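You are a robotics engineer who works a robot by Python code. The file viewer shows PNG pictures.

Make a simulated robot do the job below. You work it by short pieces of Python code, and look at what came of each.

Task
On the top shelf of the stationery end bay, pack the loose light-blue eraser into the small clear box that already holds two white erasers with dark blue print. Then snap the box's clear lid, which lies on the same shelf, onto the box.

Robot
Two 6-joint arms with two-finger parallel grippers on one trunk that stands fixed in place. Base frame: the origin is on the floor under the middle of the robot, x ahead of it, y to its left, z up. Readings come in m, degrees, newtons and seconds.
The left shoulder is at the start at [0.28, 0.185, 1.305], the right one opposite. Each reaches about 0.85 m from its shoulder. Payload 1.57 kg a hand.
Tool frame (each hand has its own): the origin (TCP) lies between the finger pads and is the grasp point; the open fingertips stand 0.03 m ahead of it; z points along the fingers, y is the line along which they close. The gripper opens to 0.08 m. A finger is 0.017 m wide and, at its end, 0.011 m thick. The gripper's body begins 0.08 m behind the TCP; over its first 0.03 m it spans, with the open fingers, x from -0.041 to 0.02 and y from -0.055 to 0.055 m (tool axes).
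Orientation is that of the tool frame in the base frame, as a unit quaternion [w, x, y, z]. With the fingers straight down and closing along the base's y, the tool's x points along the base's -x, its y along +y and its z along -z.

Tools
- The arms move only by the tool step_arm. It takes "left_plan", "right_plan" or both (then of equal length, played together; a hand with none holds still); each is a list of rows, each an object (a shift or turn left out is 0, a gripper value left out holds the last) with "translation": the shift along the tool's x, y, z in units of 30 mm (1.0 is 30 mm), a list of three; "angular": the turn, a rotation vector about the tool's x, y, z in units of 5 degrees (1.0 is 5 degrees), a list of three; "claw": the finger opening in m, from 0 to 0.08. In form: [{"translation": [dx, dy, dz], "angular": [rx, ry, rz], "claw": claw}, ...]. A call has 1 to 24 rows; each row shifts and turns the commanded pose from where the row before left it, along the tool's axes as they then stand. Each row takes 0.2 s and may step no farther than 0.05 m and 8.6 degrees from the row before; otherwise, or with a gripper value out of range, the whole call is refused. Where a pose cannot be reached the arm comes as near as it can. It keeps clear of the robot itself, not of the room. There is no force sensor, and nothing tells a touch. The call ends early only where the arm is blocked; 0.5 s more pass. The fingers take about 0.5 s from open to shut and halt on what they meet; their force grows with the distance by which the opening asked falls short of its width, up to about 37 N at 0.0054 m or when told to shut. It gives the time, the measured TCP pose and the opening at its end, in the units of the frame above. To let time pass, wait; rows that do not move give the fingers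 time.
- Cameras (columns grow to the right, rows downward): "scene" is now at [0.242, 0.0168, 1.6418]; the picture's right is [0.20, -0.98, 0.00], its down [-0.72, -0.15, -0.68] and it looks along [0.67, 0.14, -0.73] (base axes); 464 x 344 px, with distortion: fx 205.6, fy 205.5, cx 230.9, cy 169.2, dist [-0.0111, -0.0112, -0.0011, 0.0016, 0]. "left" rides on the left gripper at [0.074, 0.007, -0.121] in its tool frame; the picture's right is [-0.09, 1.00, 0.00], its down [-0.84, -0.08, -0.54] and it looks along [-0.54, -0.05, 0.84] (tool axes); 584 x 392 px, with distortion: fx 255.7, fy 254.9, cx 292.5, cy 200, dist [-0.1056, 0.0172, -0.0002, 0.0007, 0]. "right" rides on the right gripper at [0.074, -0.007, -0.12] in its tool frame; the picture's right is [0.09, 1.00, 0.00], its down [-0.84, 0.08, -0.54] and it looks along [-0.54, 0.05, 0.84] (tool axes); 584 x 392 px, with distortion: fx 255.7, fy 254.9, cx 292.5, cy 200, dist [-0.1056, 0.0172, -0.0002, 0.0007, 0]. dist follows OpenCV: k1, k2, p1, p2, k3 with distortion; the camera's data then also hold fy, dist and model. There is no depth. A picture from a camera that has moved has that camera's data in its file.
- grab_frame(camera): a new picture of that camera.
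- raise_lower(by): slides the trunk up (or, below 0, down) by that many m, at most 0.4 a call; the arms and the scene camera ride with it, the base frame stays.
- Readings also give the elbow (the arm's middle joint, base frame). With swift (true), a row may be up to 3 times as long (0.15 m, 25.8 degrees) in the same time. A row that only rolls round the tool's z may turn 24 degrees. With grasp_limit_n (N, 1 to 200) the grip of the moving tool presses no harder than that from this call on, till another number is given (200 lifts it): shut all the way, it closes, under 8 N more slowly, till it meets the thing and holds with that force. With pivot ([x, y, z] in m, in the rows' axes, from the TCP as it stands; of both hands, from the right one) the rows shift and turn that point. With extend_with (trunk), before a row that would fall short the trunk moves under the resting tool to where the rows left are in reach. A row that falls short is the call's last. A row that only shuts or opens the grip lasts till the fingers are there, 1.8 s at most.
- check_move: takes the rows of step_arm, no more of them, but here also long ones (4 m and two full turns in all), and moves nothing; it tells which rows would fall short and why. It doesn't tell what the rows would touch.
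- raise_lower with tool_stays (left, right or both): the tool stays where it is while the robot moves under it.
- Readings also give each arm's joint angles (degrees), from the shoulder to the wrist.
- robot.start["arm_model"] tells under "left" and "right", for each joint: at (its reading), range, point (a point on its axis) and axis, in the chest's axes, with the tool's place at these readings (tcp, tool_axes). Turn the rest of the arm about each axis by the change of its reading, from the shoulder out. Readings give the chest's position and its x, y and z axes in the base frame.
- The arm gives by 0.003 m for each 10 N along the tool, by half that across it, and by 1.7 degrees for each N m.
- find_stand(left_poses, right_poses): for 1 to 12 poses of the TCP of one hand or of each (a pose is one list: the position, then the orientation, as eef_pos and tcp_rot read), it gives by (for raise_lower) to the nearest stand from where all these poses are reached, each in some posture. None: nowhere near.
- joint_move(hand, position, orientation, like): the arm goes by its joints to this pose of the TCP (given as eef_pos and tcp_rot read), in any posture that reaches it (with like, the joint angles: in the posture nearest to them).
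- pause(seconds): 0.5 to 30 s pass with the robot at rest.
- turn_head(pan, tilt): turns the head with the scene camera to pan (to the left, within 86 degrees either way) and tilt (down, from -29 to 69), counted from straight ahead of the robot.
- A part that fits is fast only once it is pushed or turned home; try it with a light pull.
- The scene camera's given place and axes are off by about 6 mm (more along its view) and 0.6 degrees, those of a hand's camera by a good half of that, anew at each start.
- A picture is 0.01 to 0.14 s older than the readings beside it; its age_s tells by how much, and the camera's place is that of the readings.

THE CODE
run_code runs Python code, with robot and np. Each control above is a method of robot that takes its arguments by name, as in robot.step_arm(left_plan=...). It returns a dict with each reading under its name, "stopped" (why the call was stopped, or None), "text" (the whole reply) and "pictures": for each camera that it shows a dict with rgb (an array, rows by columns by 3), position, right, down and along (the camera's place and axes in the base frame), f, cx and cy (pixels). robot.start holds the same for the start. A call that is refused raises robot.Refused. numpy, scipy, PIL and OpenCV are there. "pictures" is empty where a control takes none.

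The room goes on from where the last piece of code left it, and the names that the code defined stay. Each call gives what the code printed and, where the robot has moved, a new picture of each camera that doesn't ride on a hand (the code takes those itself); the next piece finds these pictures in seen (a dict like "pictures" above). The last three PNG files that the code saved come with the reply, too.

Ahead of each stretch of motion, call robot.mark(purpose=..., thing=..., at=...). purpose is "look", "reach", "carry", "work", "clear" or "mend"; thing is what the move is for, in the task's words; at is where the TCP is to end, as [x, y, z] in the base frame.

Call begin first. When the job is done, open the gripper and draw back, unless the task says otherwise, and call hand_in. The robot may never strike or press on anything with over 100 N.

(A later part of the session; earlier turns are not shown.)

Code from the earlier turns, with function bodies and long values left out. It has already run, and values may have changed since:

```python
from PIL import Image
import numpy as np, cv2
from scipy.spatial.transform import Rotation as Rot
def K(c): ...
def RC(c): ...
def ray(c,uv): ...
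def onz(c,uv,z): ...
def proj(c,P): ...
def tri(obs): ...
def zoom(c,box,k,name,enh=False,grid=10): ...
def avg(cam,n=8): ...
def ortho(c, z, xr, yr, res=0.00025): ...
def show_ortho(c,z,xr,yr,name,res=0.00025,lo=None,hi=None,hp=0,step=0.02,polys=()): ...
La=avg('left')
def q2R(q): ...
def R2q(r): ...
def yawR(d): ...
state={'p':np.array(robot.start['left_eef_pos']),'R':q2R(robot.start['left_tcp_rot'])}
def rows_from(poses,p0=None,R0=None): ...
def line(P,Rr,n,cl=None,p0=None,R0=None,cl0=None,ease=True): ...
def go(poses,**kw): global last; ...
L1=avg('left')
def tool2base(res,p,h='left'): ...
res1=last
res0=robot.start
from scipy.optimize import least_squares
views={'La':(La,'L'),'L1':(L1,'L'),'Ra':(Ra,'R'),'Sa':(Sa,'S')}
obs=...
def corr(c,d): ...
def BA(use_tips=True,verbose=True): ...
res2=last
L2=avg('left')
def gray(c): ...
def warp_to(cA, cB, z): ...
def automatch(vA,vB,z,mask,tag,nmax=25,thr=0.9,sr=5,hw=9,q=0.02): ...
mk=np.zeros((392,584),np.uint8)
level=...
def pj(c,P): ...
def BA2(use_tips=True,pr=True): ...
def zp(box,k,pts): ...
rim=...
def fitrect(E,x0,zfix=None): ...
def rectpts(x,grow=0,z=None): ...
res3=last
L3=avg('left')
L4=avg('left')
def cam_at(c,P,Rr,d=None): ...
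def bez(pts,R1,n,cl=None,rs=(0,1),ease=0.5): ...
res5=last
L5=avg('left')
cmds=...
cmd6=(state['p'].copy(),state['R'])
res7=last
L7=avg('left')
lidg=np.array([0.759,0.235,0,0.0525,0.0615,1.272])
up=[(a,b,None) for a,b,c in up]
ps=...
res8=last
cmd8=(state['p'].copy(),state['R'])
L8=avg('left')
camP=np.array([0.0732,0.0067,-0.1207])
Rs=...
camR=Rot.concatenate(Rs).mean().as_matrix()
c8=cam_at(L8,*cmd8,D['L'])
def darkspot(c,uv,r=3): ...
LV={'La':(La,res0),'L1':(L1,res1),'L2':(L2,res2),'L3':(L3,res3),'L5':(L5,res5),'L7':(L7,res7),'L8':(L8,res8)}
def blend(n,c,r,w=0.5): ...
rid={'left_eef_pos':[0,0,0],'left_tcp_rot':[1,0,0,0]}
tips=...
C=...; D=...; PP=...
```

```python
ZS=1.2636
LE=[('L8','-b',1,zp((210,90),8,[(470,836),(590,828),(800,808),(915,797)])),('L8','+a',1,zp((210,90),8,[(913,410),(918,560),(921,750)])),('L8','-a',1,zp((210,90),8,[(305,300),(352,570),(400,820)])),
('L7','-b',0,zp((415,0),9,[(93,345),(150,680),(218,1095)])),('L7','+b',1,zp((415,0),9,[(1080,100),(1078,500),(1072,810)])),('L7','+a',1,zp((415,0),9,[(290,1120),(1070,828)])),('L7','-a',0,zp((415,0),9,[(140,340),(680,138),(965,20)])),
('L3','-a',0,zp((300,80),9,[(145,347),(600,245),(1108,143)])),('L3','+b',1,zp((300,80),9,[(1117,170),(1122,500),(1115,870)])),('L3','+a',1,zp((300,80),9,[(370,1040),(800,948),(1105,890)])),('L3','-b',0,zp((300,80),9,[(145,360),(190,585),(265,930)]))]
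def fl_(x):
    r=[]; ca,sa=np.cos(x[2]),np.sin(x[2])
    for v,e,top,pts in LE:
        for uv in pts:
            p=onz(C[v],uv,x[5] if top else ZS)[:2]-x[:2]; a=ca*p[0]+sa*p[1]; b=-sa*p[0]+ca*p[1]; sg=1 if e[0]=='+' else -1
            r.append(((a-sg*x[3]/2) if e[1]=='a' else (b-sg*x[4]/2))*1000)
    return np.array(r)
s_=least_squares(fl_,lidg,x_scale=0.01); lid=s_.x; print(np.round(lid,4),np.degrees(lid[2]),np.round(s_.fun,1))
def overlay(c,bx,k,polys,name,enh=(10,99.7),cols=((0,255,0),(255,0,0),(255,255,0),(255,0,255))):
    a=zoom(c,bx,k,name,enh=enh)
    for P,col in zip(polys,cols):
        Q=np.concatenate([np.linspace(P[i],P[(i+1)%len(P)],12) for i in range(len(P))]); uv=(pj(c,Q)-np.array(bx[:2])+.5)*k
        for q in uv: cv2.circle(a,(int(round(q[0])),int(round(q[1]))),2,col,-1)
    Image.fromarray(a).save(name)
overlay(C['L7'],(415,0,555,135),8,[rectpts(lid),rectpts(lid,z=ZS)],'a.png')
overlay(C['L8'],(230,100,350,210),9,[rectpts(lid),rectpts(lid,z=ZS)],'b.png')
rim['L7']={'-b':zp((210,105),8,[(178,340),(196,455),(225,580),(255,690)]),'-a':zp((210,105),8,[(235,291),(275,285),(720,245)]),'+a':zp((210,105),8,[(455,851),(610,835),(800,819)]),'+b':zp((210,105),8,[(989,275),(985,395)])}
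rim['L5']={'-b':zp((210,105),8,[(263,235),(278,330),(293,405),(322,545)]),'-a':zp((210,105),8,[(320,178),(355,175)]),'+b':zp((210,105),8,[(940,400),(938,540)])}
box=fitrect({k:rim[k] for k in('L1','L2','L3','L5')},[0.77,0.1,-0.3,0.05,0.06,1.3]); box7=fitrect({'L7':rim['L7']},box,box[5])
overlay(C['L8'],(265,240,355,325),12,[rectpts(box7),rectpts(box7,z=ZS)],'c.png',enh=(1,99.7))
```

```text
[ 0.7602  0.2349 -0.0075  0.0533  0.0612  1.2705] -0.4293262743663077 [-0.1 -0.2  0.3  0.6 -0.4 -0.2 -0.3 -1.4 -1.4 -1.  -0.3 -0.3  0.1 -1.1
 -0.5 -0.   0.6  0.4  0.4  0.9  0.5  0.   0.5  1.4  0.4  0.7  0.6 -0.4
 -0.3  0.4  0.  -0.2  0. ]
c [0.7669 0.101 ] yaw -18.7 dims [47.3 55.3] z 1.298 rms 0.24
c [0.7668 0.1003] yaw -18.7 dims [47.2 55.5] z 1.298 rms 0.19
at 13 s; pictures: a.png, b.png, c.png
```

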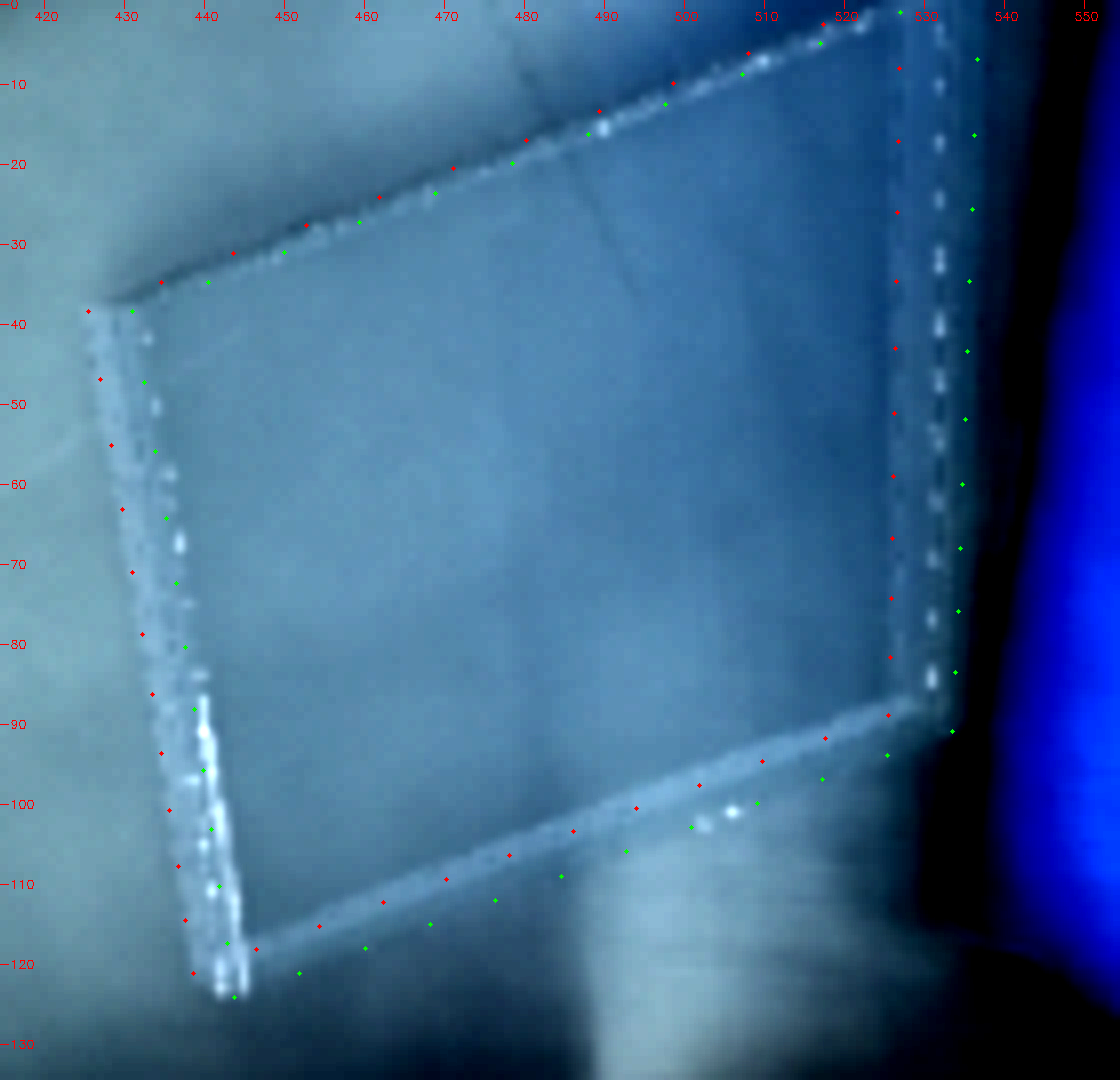

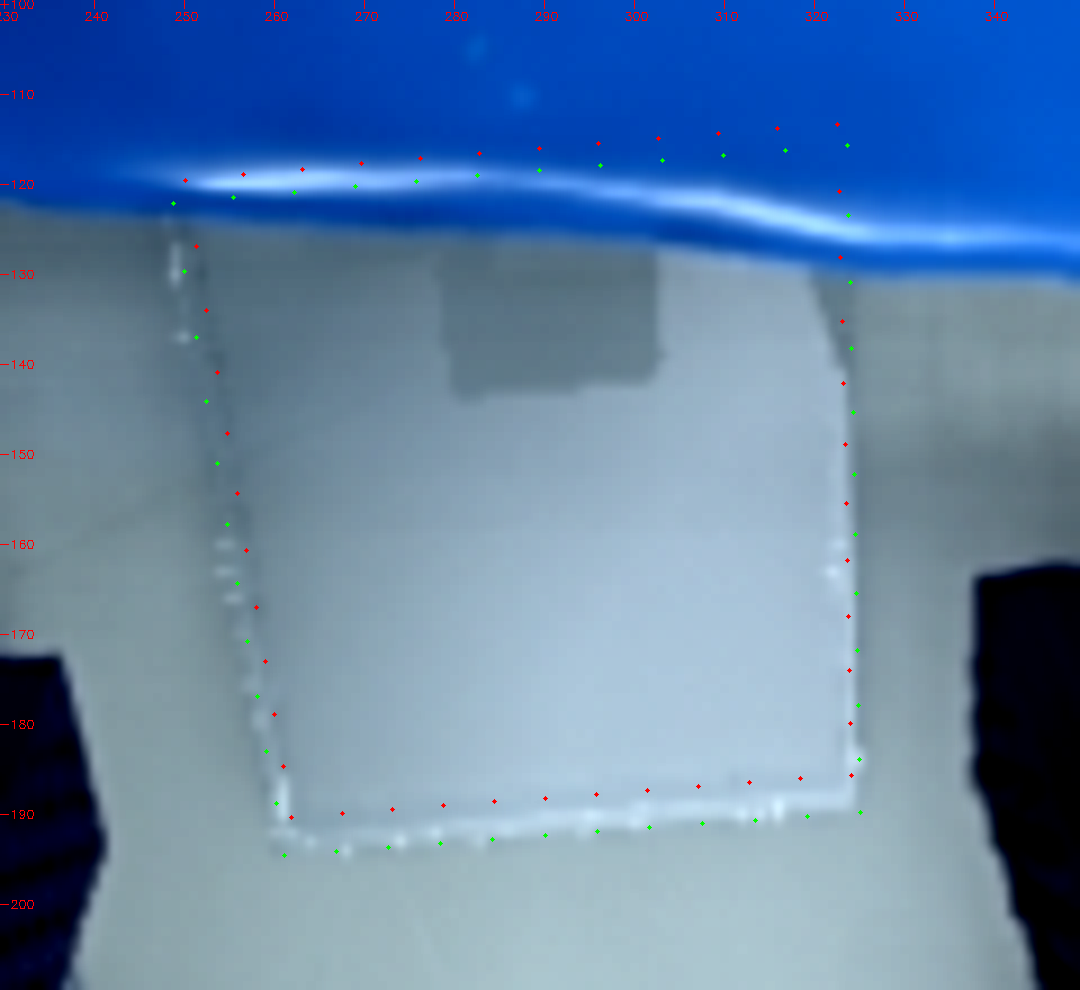

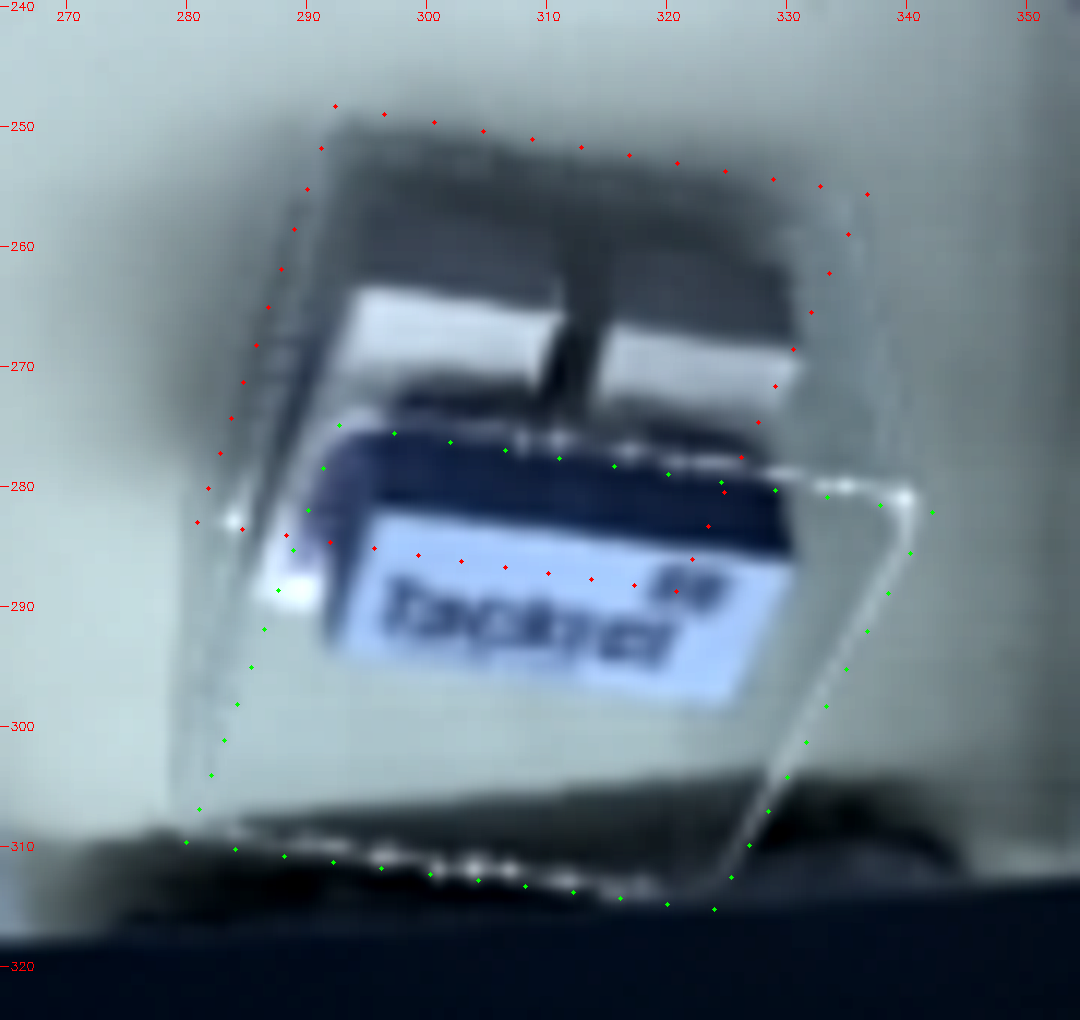

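```python
G=np.array([0.7600,0.2349,1.2951]); Rl=yawR(-90.4)
robot.mark(purpose='reach',thing="box's clear lid",at=G.tolist())
go(line(G,Rl,5,ease=True)); res9=last; cmd9=(state['p'].copy(),state['R'])
L9=avg('left'); c9=cam_at(L9,*cmd9,D['L'])
overlay(c9,(200,100,380,250),7,[rectpts(lid),rectpts(lid,z=ZS)],'a.png',enh=(3,99.7))
print(darkspot(L9,pj(c9,PP['spA'])[0]),pj(c9,PP['spA']))
```

```text
stopped None pos [0.76   0.2346 1.2947] err mm [ 0.  -0.3 -0.4] rot err [ 0.08 -0.24  0.16] w 0.0635 j [5.9, 29.5, 0.0, 77.8, 0.1, 72.4, -96.2] chest [0.2794, 0.0005, 1.3052] t 14.9
((273.97927946969867, 247.78910472989082), -6.2) [[274.20911621 248.57914131]]
at 15 s; pictures: scene, a.png
```

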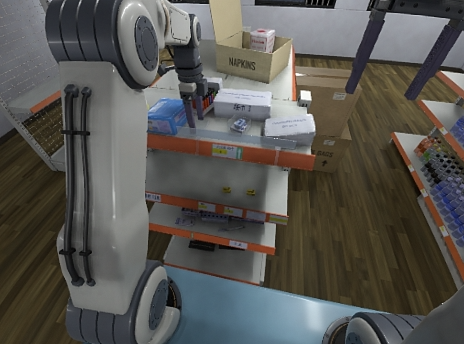

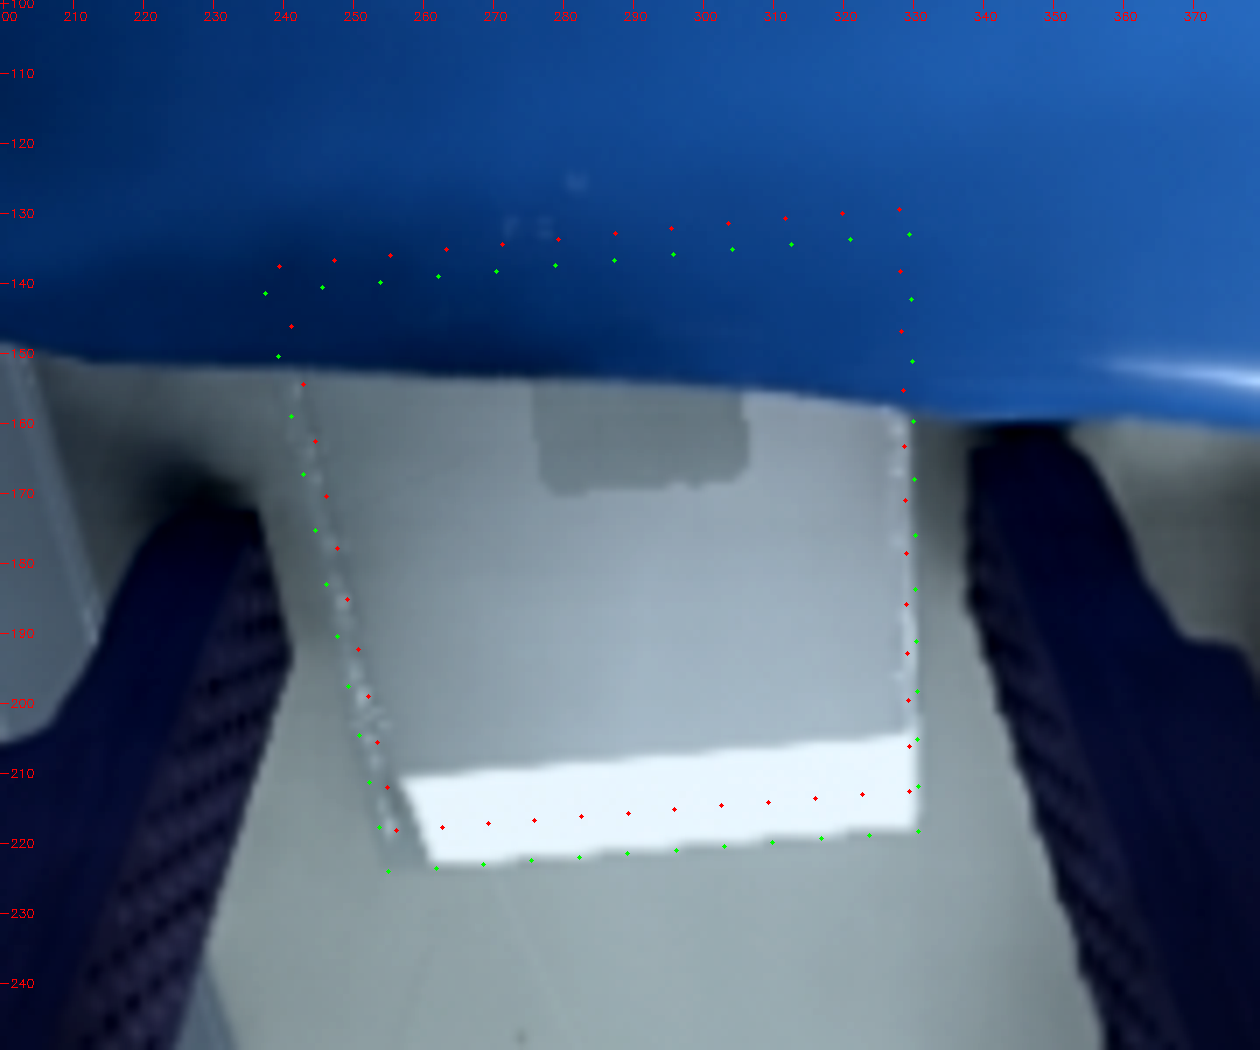

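```python
go([(state['p'],state['R'],0.0)],grasp_limit_n=25); res10=last
L10=avg('left'); c10=cam_at(L10,*cmd9,D['L'])
overlay(c10,(200,100,380,250),7,[rectpts(lid),rectpts(lid,z=ZS)],'a.png',enh=(3,99.7))
print(darkspot(L10,pj(c9,PP['spA'])[0]))
```

```text
stopped None pos [0.76   0.2338 1.2936] err mm [ 0.  -1.1 -1.5] rot err [-0.   -0.16  0.16] w 0.0538 j [5.9, 29.6, 0.0, 77.8, 0.1, 72.5, -96.2] chest [0.2794, 0.0005, 1.3052] t 15.9
((273.82567486166954, 248.57532903552055), -6.3)
at 16 s; pictures: scene, a.png
```

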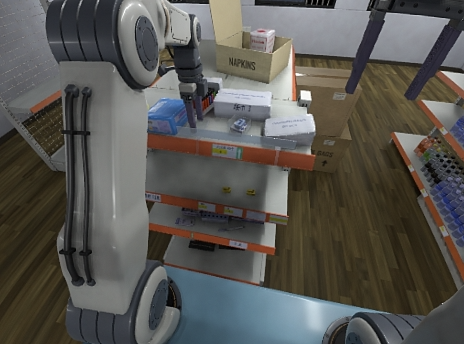

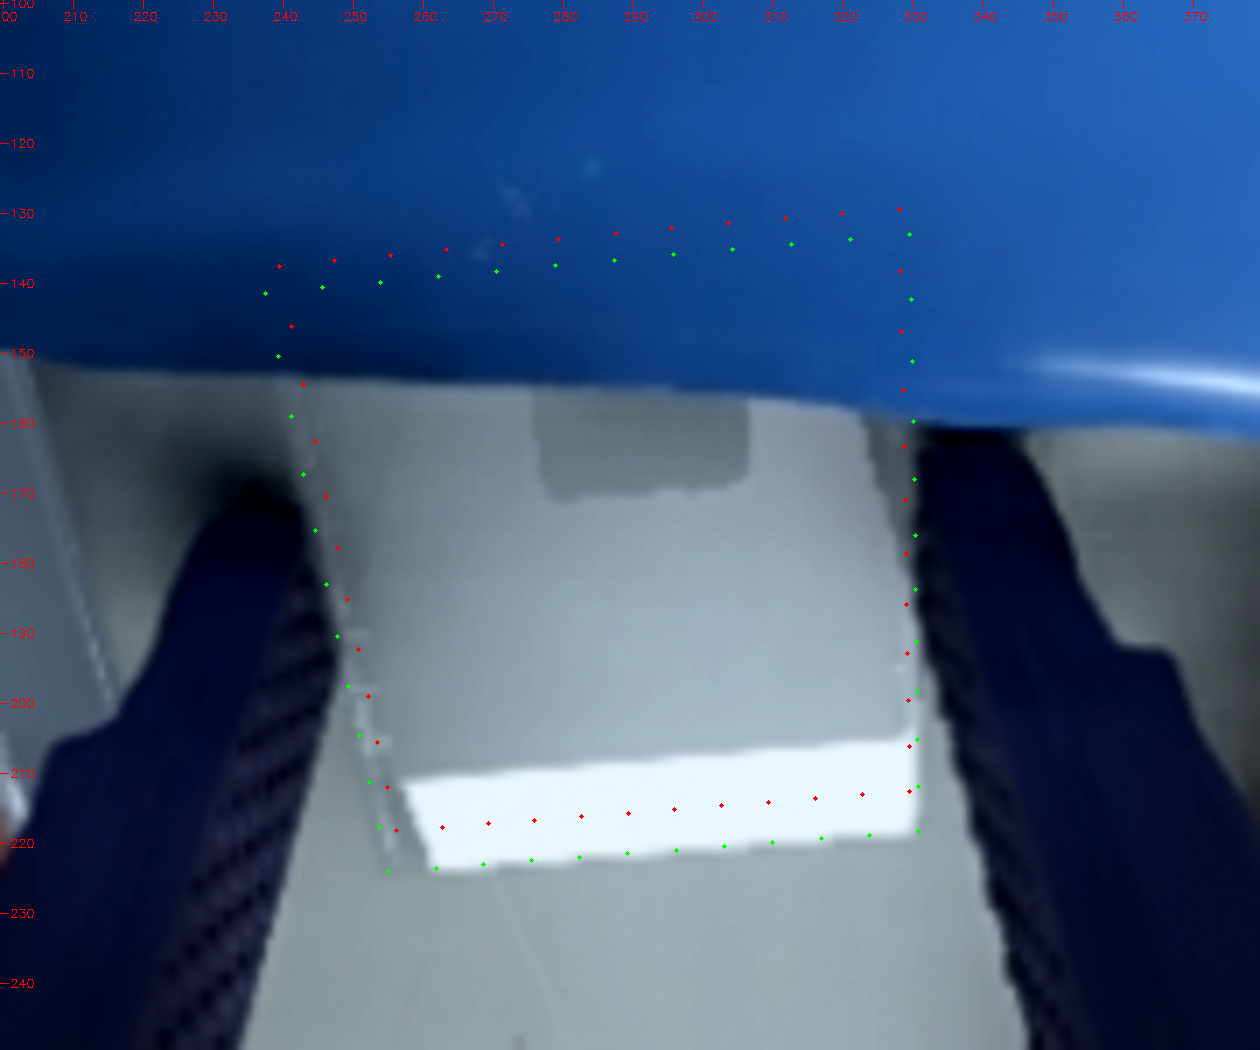

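```python
show_ortho(C['L2'],ZS,(0.72,0.88),(0.0,0.22),'a.png',res=0.0002,lo=20,hi=200,step=0.01,polys=[rectpts(box7)])
show_ortho(C['L5'],ZS,(0.72,0.88),(0.0,0.22),'b.png',res=0.0002,lo=20,hi=200,step=0.01,polys=[rectpts(box7)])
print(tri([(C['L2'],(318,269)),(C['L8'],(398,230))]))
for z in (1.31,1.32,1.33): print(z,onz(C['L7'],(256,286),z),onz(C['L2'],(253,279),z),onz(C['L1'],(252,238),z))
```

```text
(array([0.83806891, 0.18449001, 1.30607881]), [array([ 0.2, -0.6]), array([0.4, 0.5])])
1.31 [0.83455659 0.0454745  1.31      ] [0.83304799 0.13322719 1.31      ] [0.83110736 0.12920567 1.31      ]
1.32 [0.82381002 0.05259576 1.32      ] [0.82198931 0.13837834 1.32      ] [0.8229479  0.13303032 1.32      ]
1.33 [0.81306345 0.05971701 1.33      ] [0.81093062 0.14352949 1.33      ] [0.81478844 0.13685498 1.33      ]
at 16 s; pictures: a.png, b.png
```

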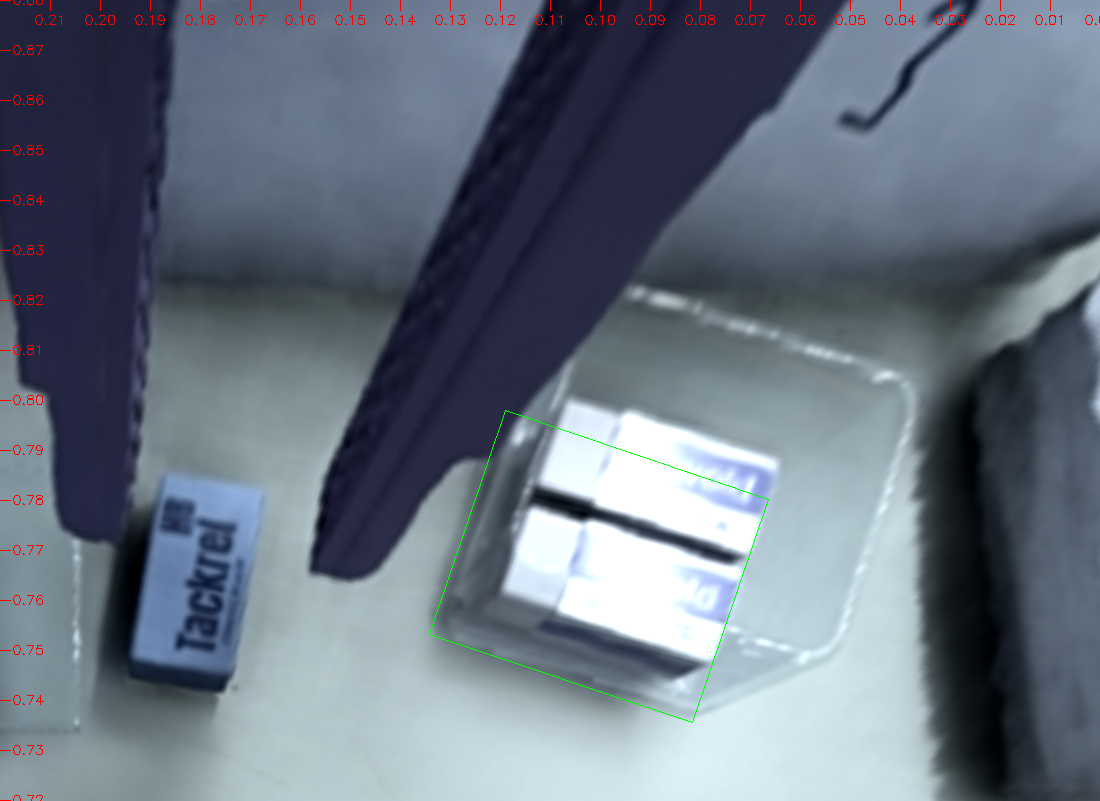

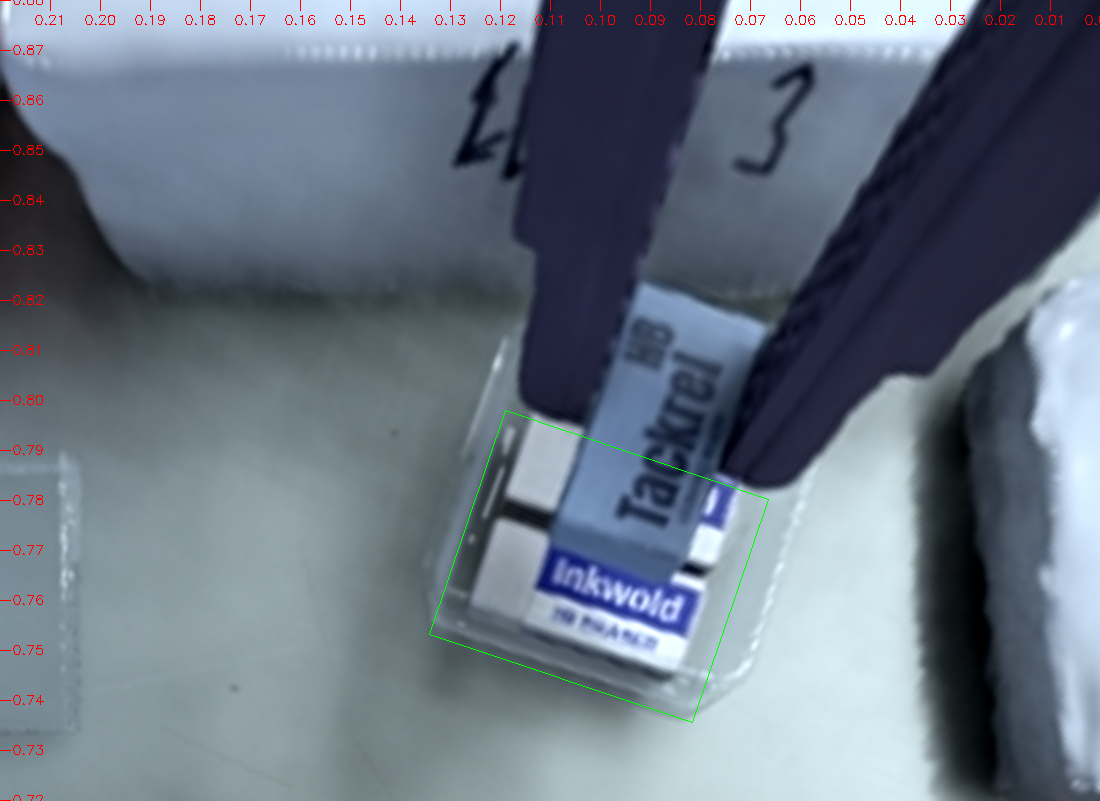

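```python
p=state['p'].copy(); Rb2=yawR(-108.7); T=np.array([0.7668,0.1005,1.334])
ps=bez([p+[0,-0.001,0.06],[p[0],p[1]-0.02,1.365],[T[0],T[1]+0.005,1.368],T],Rb2,11,rs=(0.3,0.85),ease=0.7)
for q in ps: print(np.round(q[0],4))
robot.mark(purpose='carry',thing="box's clear lid",at=[0.7668,0.1005,1.324])
go(ps); res11=last; cmd11=(state['p'].copy(),state['R'])
L11=avg('left'); c11=cam_at(L11,*cmd11,D['L'])
lidT=cmd9[1].inv().apply(rectpts(lid)-cmd9[0]); lidB=cmd9[1].inv().apply(rectpts(lid,z=ZS)-cmd9[0])
box7[5]=1.2975
zoom(L11,(215,110,355,240),9,'a.png',enh=(3,99.7))
overlay(c11,(215,110,355,240),9,[Rb2.apply(lidT)+T,Rb2.apply(lidB)+T,rectpts(box7)],'b.png',enh=(3,99.7))
```

```text
[0.76   0.2345 1.305 ]
[0.76   0.2326 1.3191]
[0.7602 0.2272 1.3336]
[0.7607 0.2159 1.346 ]
[0.7615 0.1978 1.3544]
[0.7628 0.174  1.3584]
[0.7642 0.1482 1.358 ]
[0.7655 0.1256 1.3537]
[0.7663 0.11   1.3469]
[0.7667 0.1025 1.3395]
[0.7668 0.1005 1.334 ]
stopped None pos [0.7678 0.099  1.3345] err mm [ 1.  -1.5  0.5] rot err [0.03 0.16 0.15] w 0.0539 j [-10.0, 31.3, 0.0, 67.2, 0.0, 81.6, -98.6] chest [0.2794, 0.0005, 1.3052] t 18.7
at 19 s; pictures: scene, a.png, b.png
```

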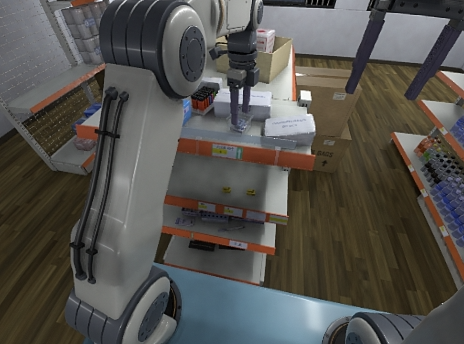

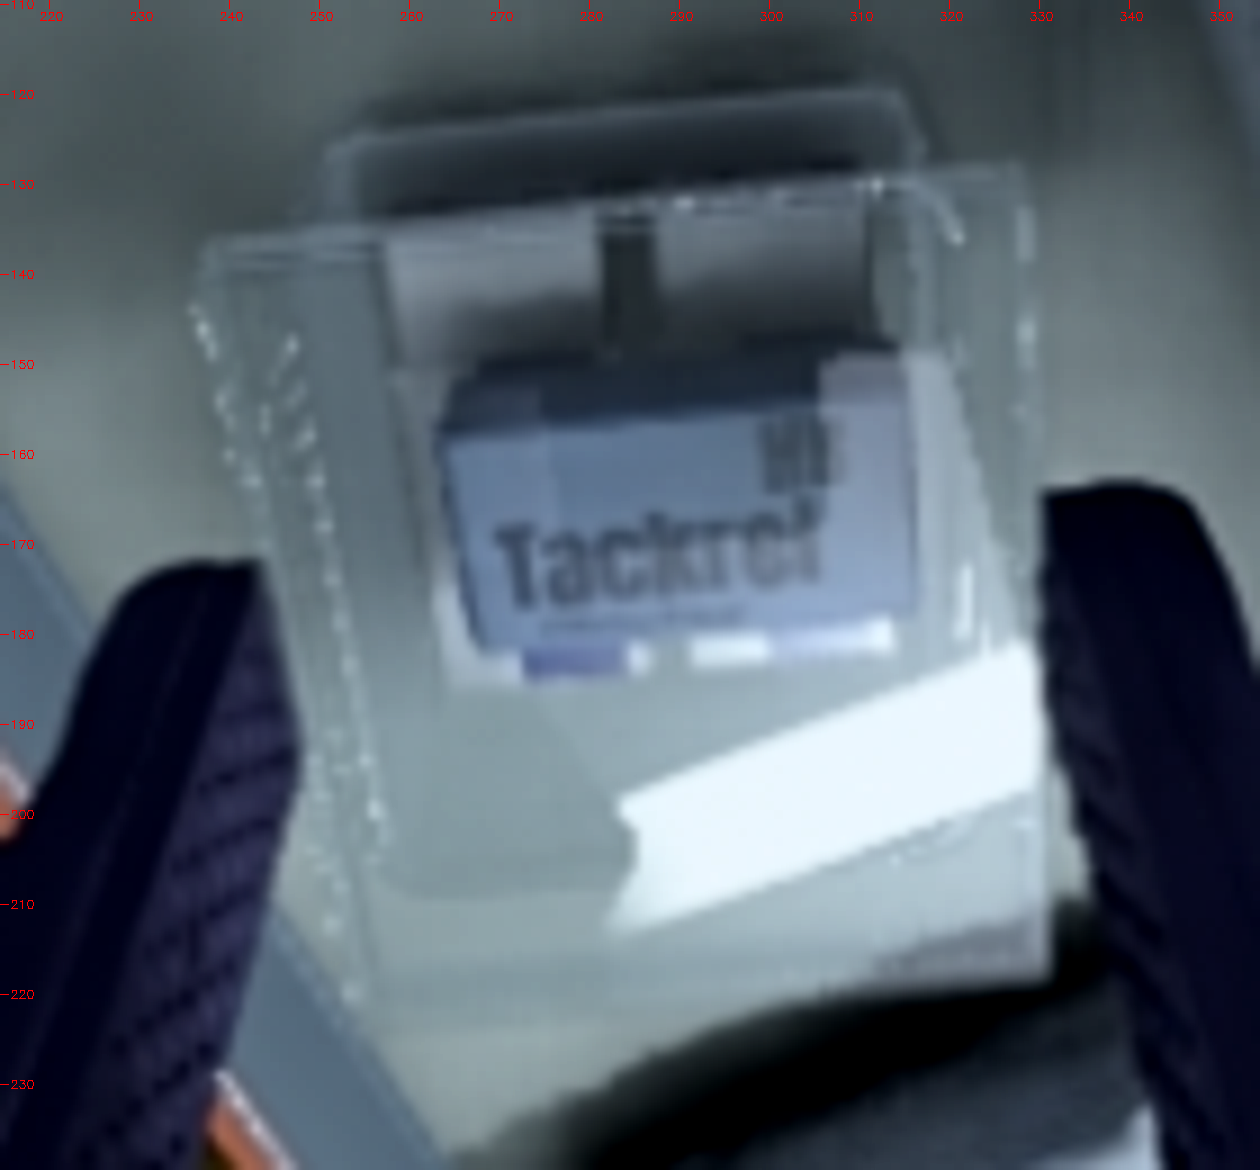

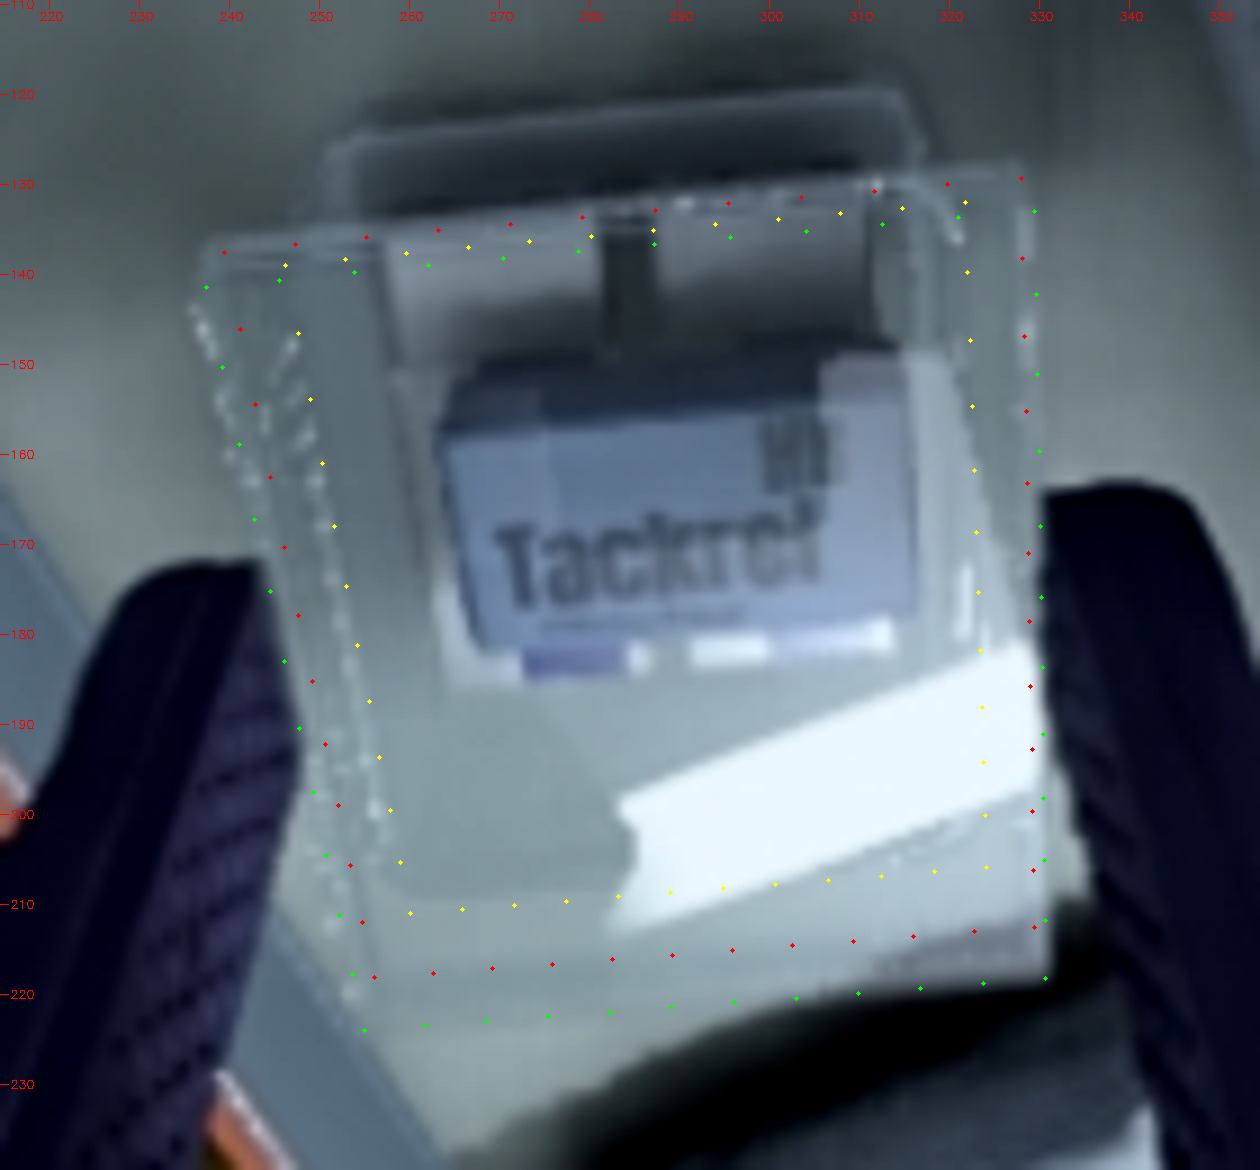

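```python
C['L11']=c11; B=(215,110)
zb=T[2]-(cmd9[0][2]-ZS); zt=zb+0.007
LE=[('L11','-a',1,zp(B,9,[(191,300),(215,420),(303,830),(340,1020)])),('L11','+a',1,zp(B,9,[(1034,230),(1040,450),(1052,960)])),('L11','-b',1,zp(B,9,[(380,1041),(850,1001),(1040,983)])),('L11','+b',0,zp(B,9,[(230,237),(370,224),(960,165),(1015,160)]))]
def fl2(x):
    r=[]; ca,sa=np.cos(x[2]),np.sin(x[2])
    for v,e,top,pts in LE:
        for uv in pts:
            p=onz(C[v],uv,zt if top else zb)[:2]-x[:2]; a=ca*p[0]+sa*p[1]; b=-sa*p[0]+ca*p[1]; sg=1 if e[0]=='+' else -1
            r.append(((a-sg*x[3]/2) if e[1]=='a' else (b-sg*x[4]/2))*1000)
    return np.array(r)
s_=least_squares(fl2,box7[:5],x_scale=0.01); l11=s_.x; print('lid',np.round(l11,4),np.degrees(l11[2]),np.round(s_.fun,1))
rim11={'L11':{'-a':zp(B,9,[(307,437),(317,483),(333,580),(349,665),(365,762),(375,808)]),'+a':zp(B,9,[(965,580),(963,630),(958,345)]),'+b':zp(B,9,[(685,204),(875,184),(735,201)]),'-b':zp(B,9,[(450,898),(600,888),(900,858)])}}
for z in (1.2965,1.2975,1.2985): b11=fitrect(rim11,box7,z)
show_ortho(c11,1.2975,(0.72,0.81),(0.05,0.15),'a.png',res=0.00008,hp=6,step=0.01);
```

```text
lid [ 0.7665  0.1008 -0.3225  0.0548  0.063 ] -18.478451925031248 [ 0.3  0.2 -0.  -0.5 -0.1 -0.1  0.2 -0.3  0.   0.3 -0.  -0.1  0.1  0.1]
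c [0.7661 0.1016] yaw -18.8 dims [47.5 56.3] z 1.2965 rms 0.19
c [0.7663 0.102 ] yaw -18.8 dims [47.2 56. ] z 1.2975 rms 0.19
c [0.7665 0.1025] yaw -18.8 dims [46.8 55.6] z 1.2985 rms 0.19
at 19 s; pictures: a.png
```

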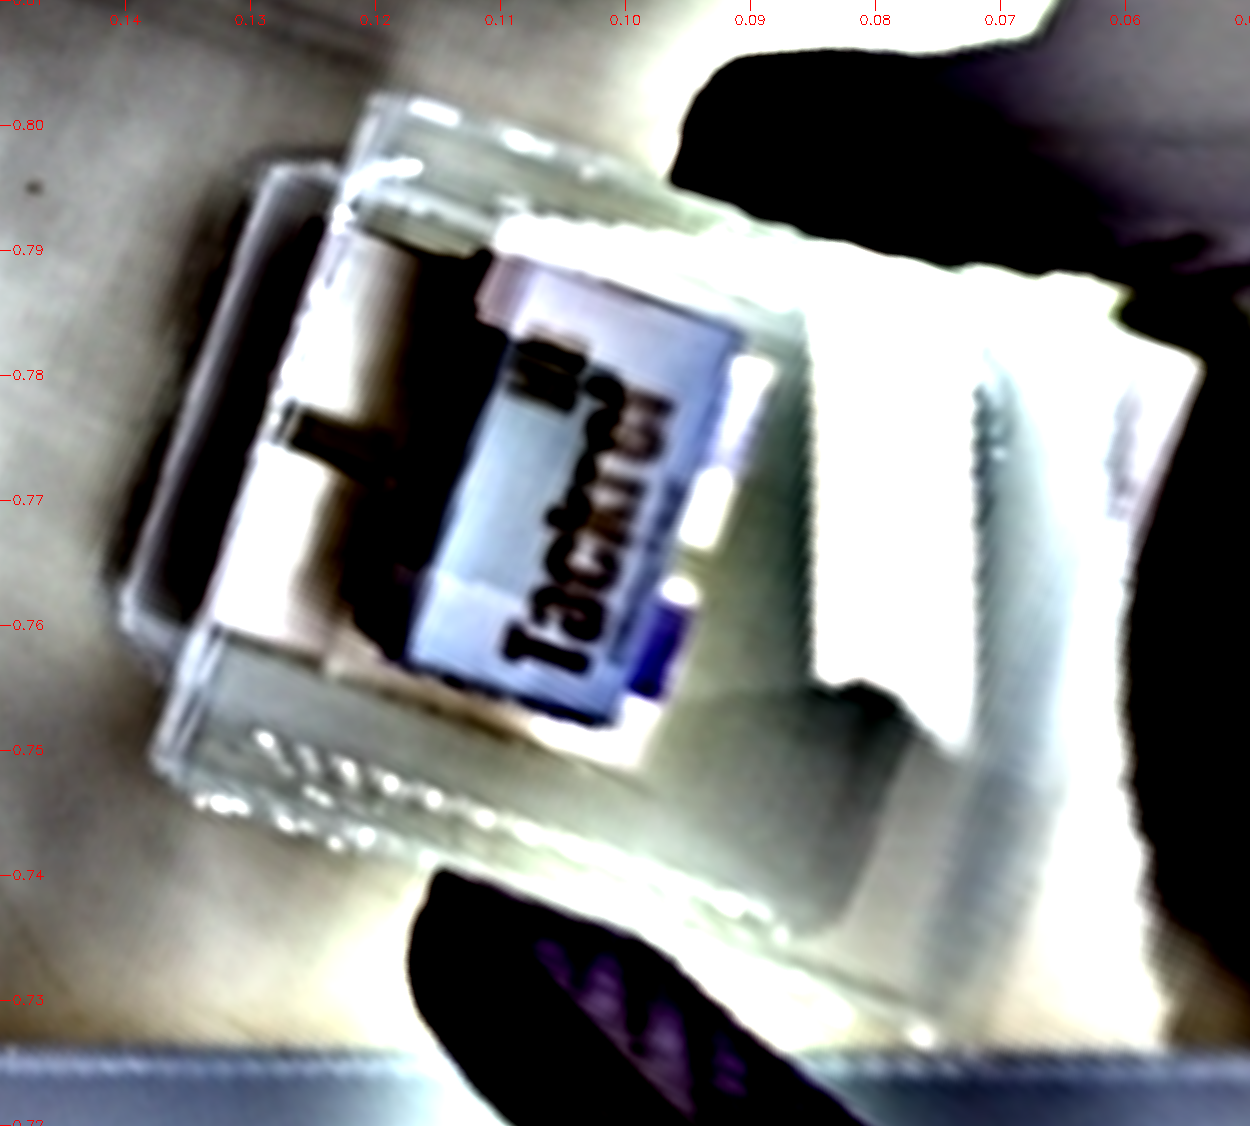

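```python
Rb3=yawR(-108.9); T2=np.array([0.7666,0.1014,1.3245])
robot.mark(purpose='carry',thing="box's clear lid",at=T2.tolist())
go([(np.array([T2[0],T2[1],1.332]),Rb3,None),(np.array([T2[0],T2[1],1.329]),Rb3,None),(np.array([T2[0],T2[1],1.3265]),Rb3,None),(T2,Rb3,None)]); res12=last; cmd12=(state['p'].copy(),state['R'])
L12=avg('left'); c12=cam_at(L12,*cmd12,D['L']); S12=avg('scene')
zoom(L12,(215,110,355,240),9,'a.png',enh=(3,99.7))
b11=fitrect(rim11,box7,1.2975)
overlay(c12,(215,110,355,240),9,[Rb3.apply(lidT)+T2,Rb3.apply(lidB)+T2,rectpts(b11)],'b.png',enh=(3,99.7))
for c,n in ((c11,'11'),(c12,'12')):
    u=pj(c,PP['spB'])[0]; print(n,u,darkspot(c,u))
```

```text
stopped None pos [0.7684 0.1013 1.3253] err mm [ 1.8 -0.1  0.8] rot err [-0.07  0.09 -0.06] w 0.0539 j [-9.8, 31.3, 0.0, 69.0, 0.0, 79.7, -99.3] chest [0.2793, 0.0005, 1.3052] t 19.8
c [0.7663 0.102 ] yaw -18.8 dims [47.2 56. ] z 1.2975 rms 0.19
11 [299.13583662  91.41623794] ((299.0534785427153, 90.36215424537659), -5.0)
12 [300.11507123  94.96605707] ((299.6216560304165, 94.80215483903885), -4.8)
at 20 s; pictures: scene, a.png, b.png
```

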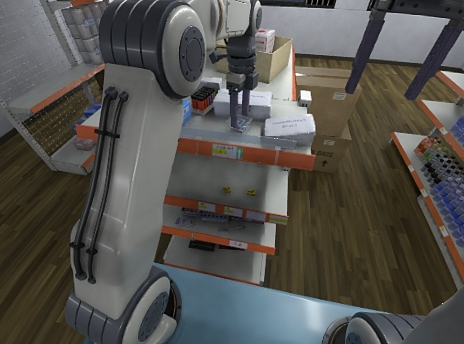

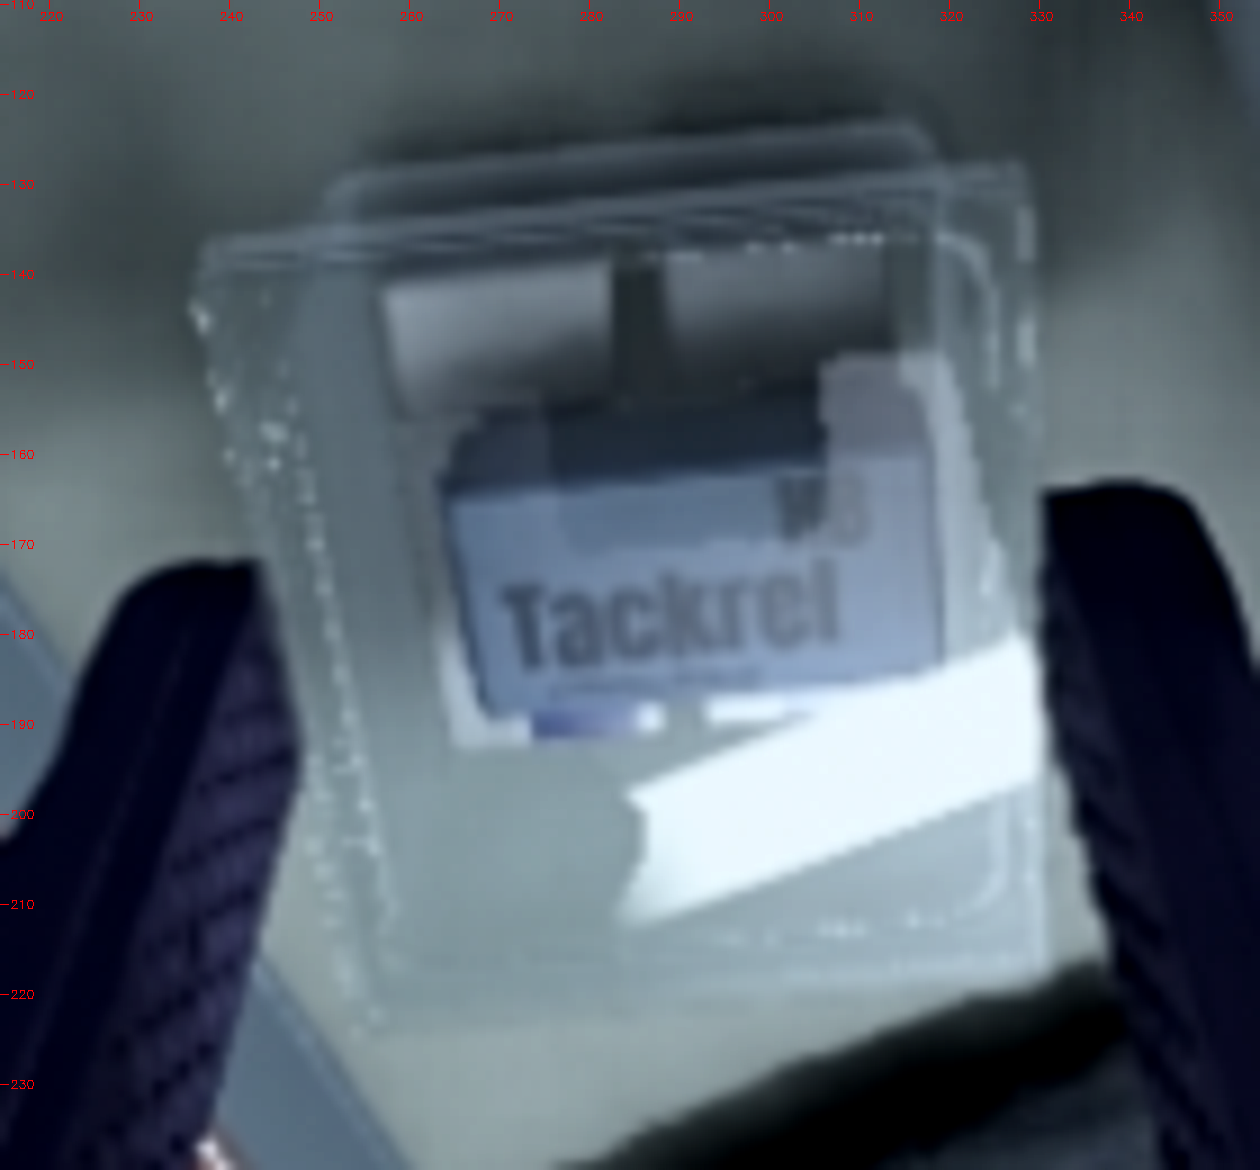

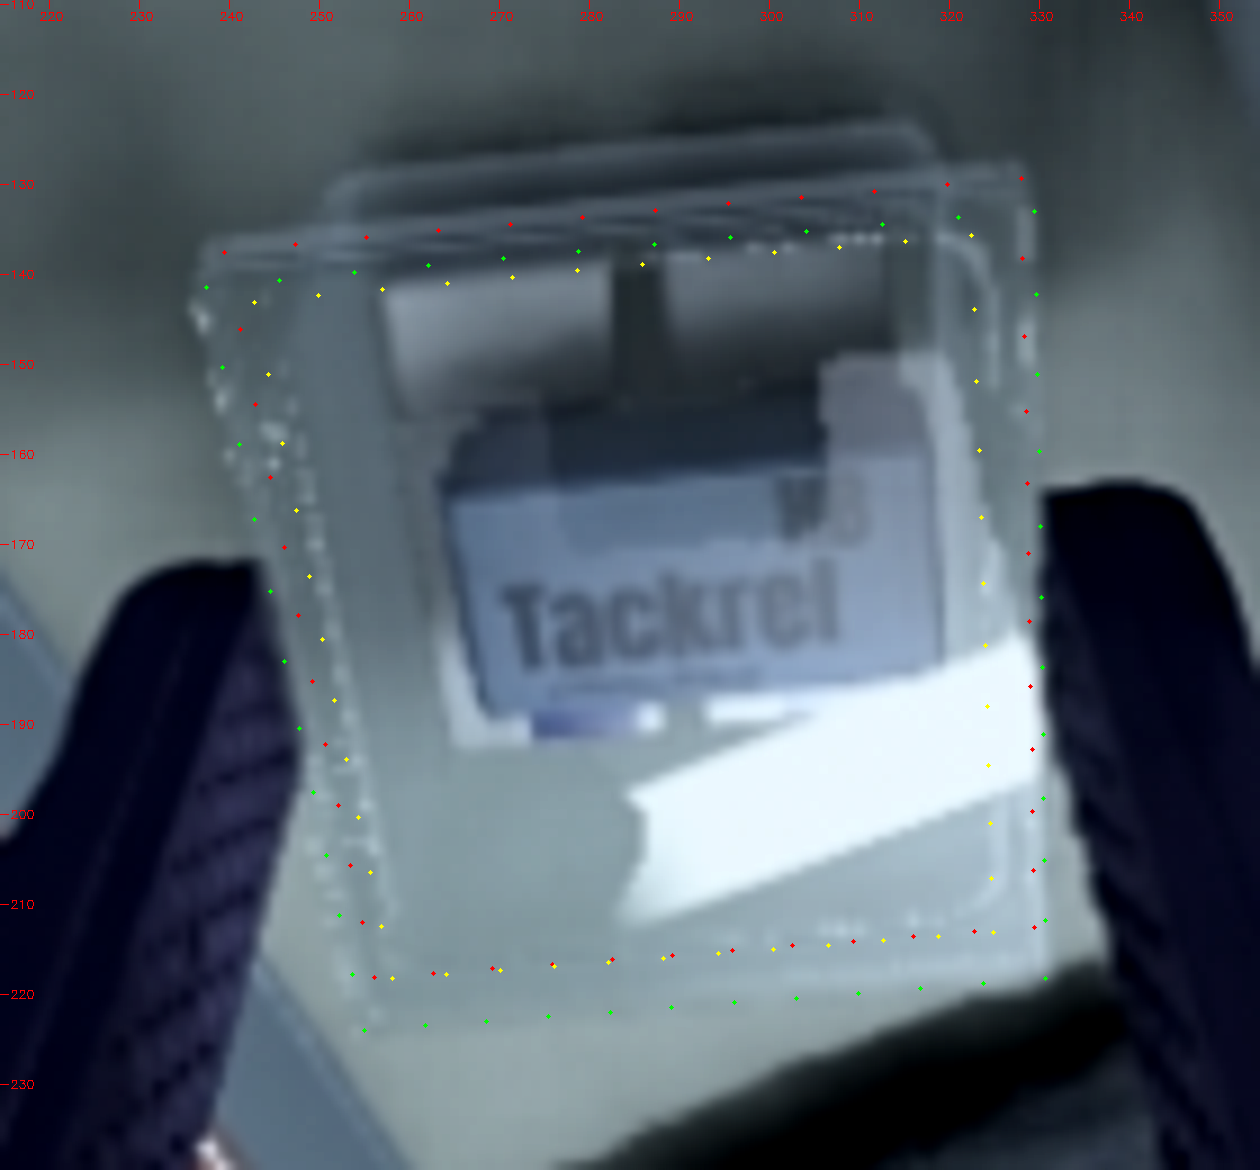

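```python
T3=np.array([0.7668,0.1014,1.3175])
robot.mark(purpose='work',thing="box's clear lid",at=T3.tolist())
go(line(T3,Rb3,4,ease=False)); res13=last; cmd13=(state['p'].copy(),state['R'])
L13=avg('left'); c13=cam_at(L13,*cmd13,D['L'])
zoom(L13,(215,110,355,240),9,'a.png',enh=(3,99.7))
for z in (1.3175,1.320,1.3225,1.3245):
    print(z,pj(cam_at(L13,[T3[0],T3[1],z],Rb3,D['L']),PP['spB'])[0])
print(darkspot(L13,pj(c13,PP['spB'])[0]))
```

```text
stopped None pos [0.7677 0.1005 1.3241] err mm [ 0.9 -0.9  6.6] rot err [ 0.07 -0.09 -0.06] w 0.0539 j [-9.8, 31.3, 0.0, 69.3, -0.1, 79.2, -99.1] chest [0.2789, 0.0006, 1.3054] t 20.9
1.3175 [300.18518163  97.09832029]
1.32 [300.05877601  96.36465233]
1.3225 [299.93562579  95.65011665]
1.3245 [299.83936629  95.09176805]
((299.0402272455394, 95.15726950764656), -5.2)
at 21 s; pictures: scene, a.png
```

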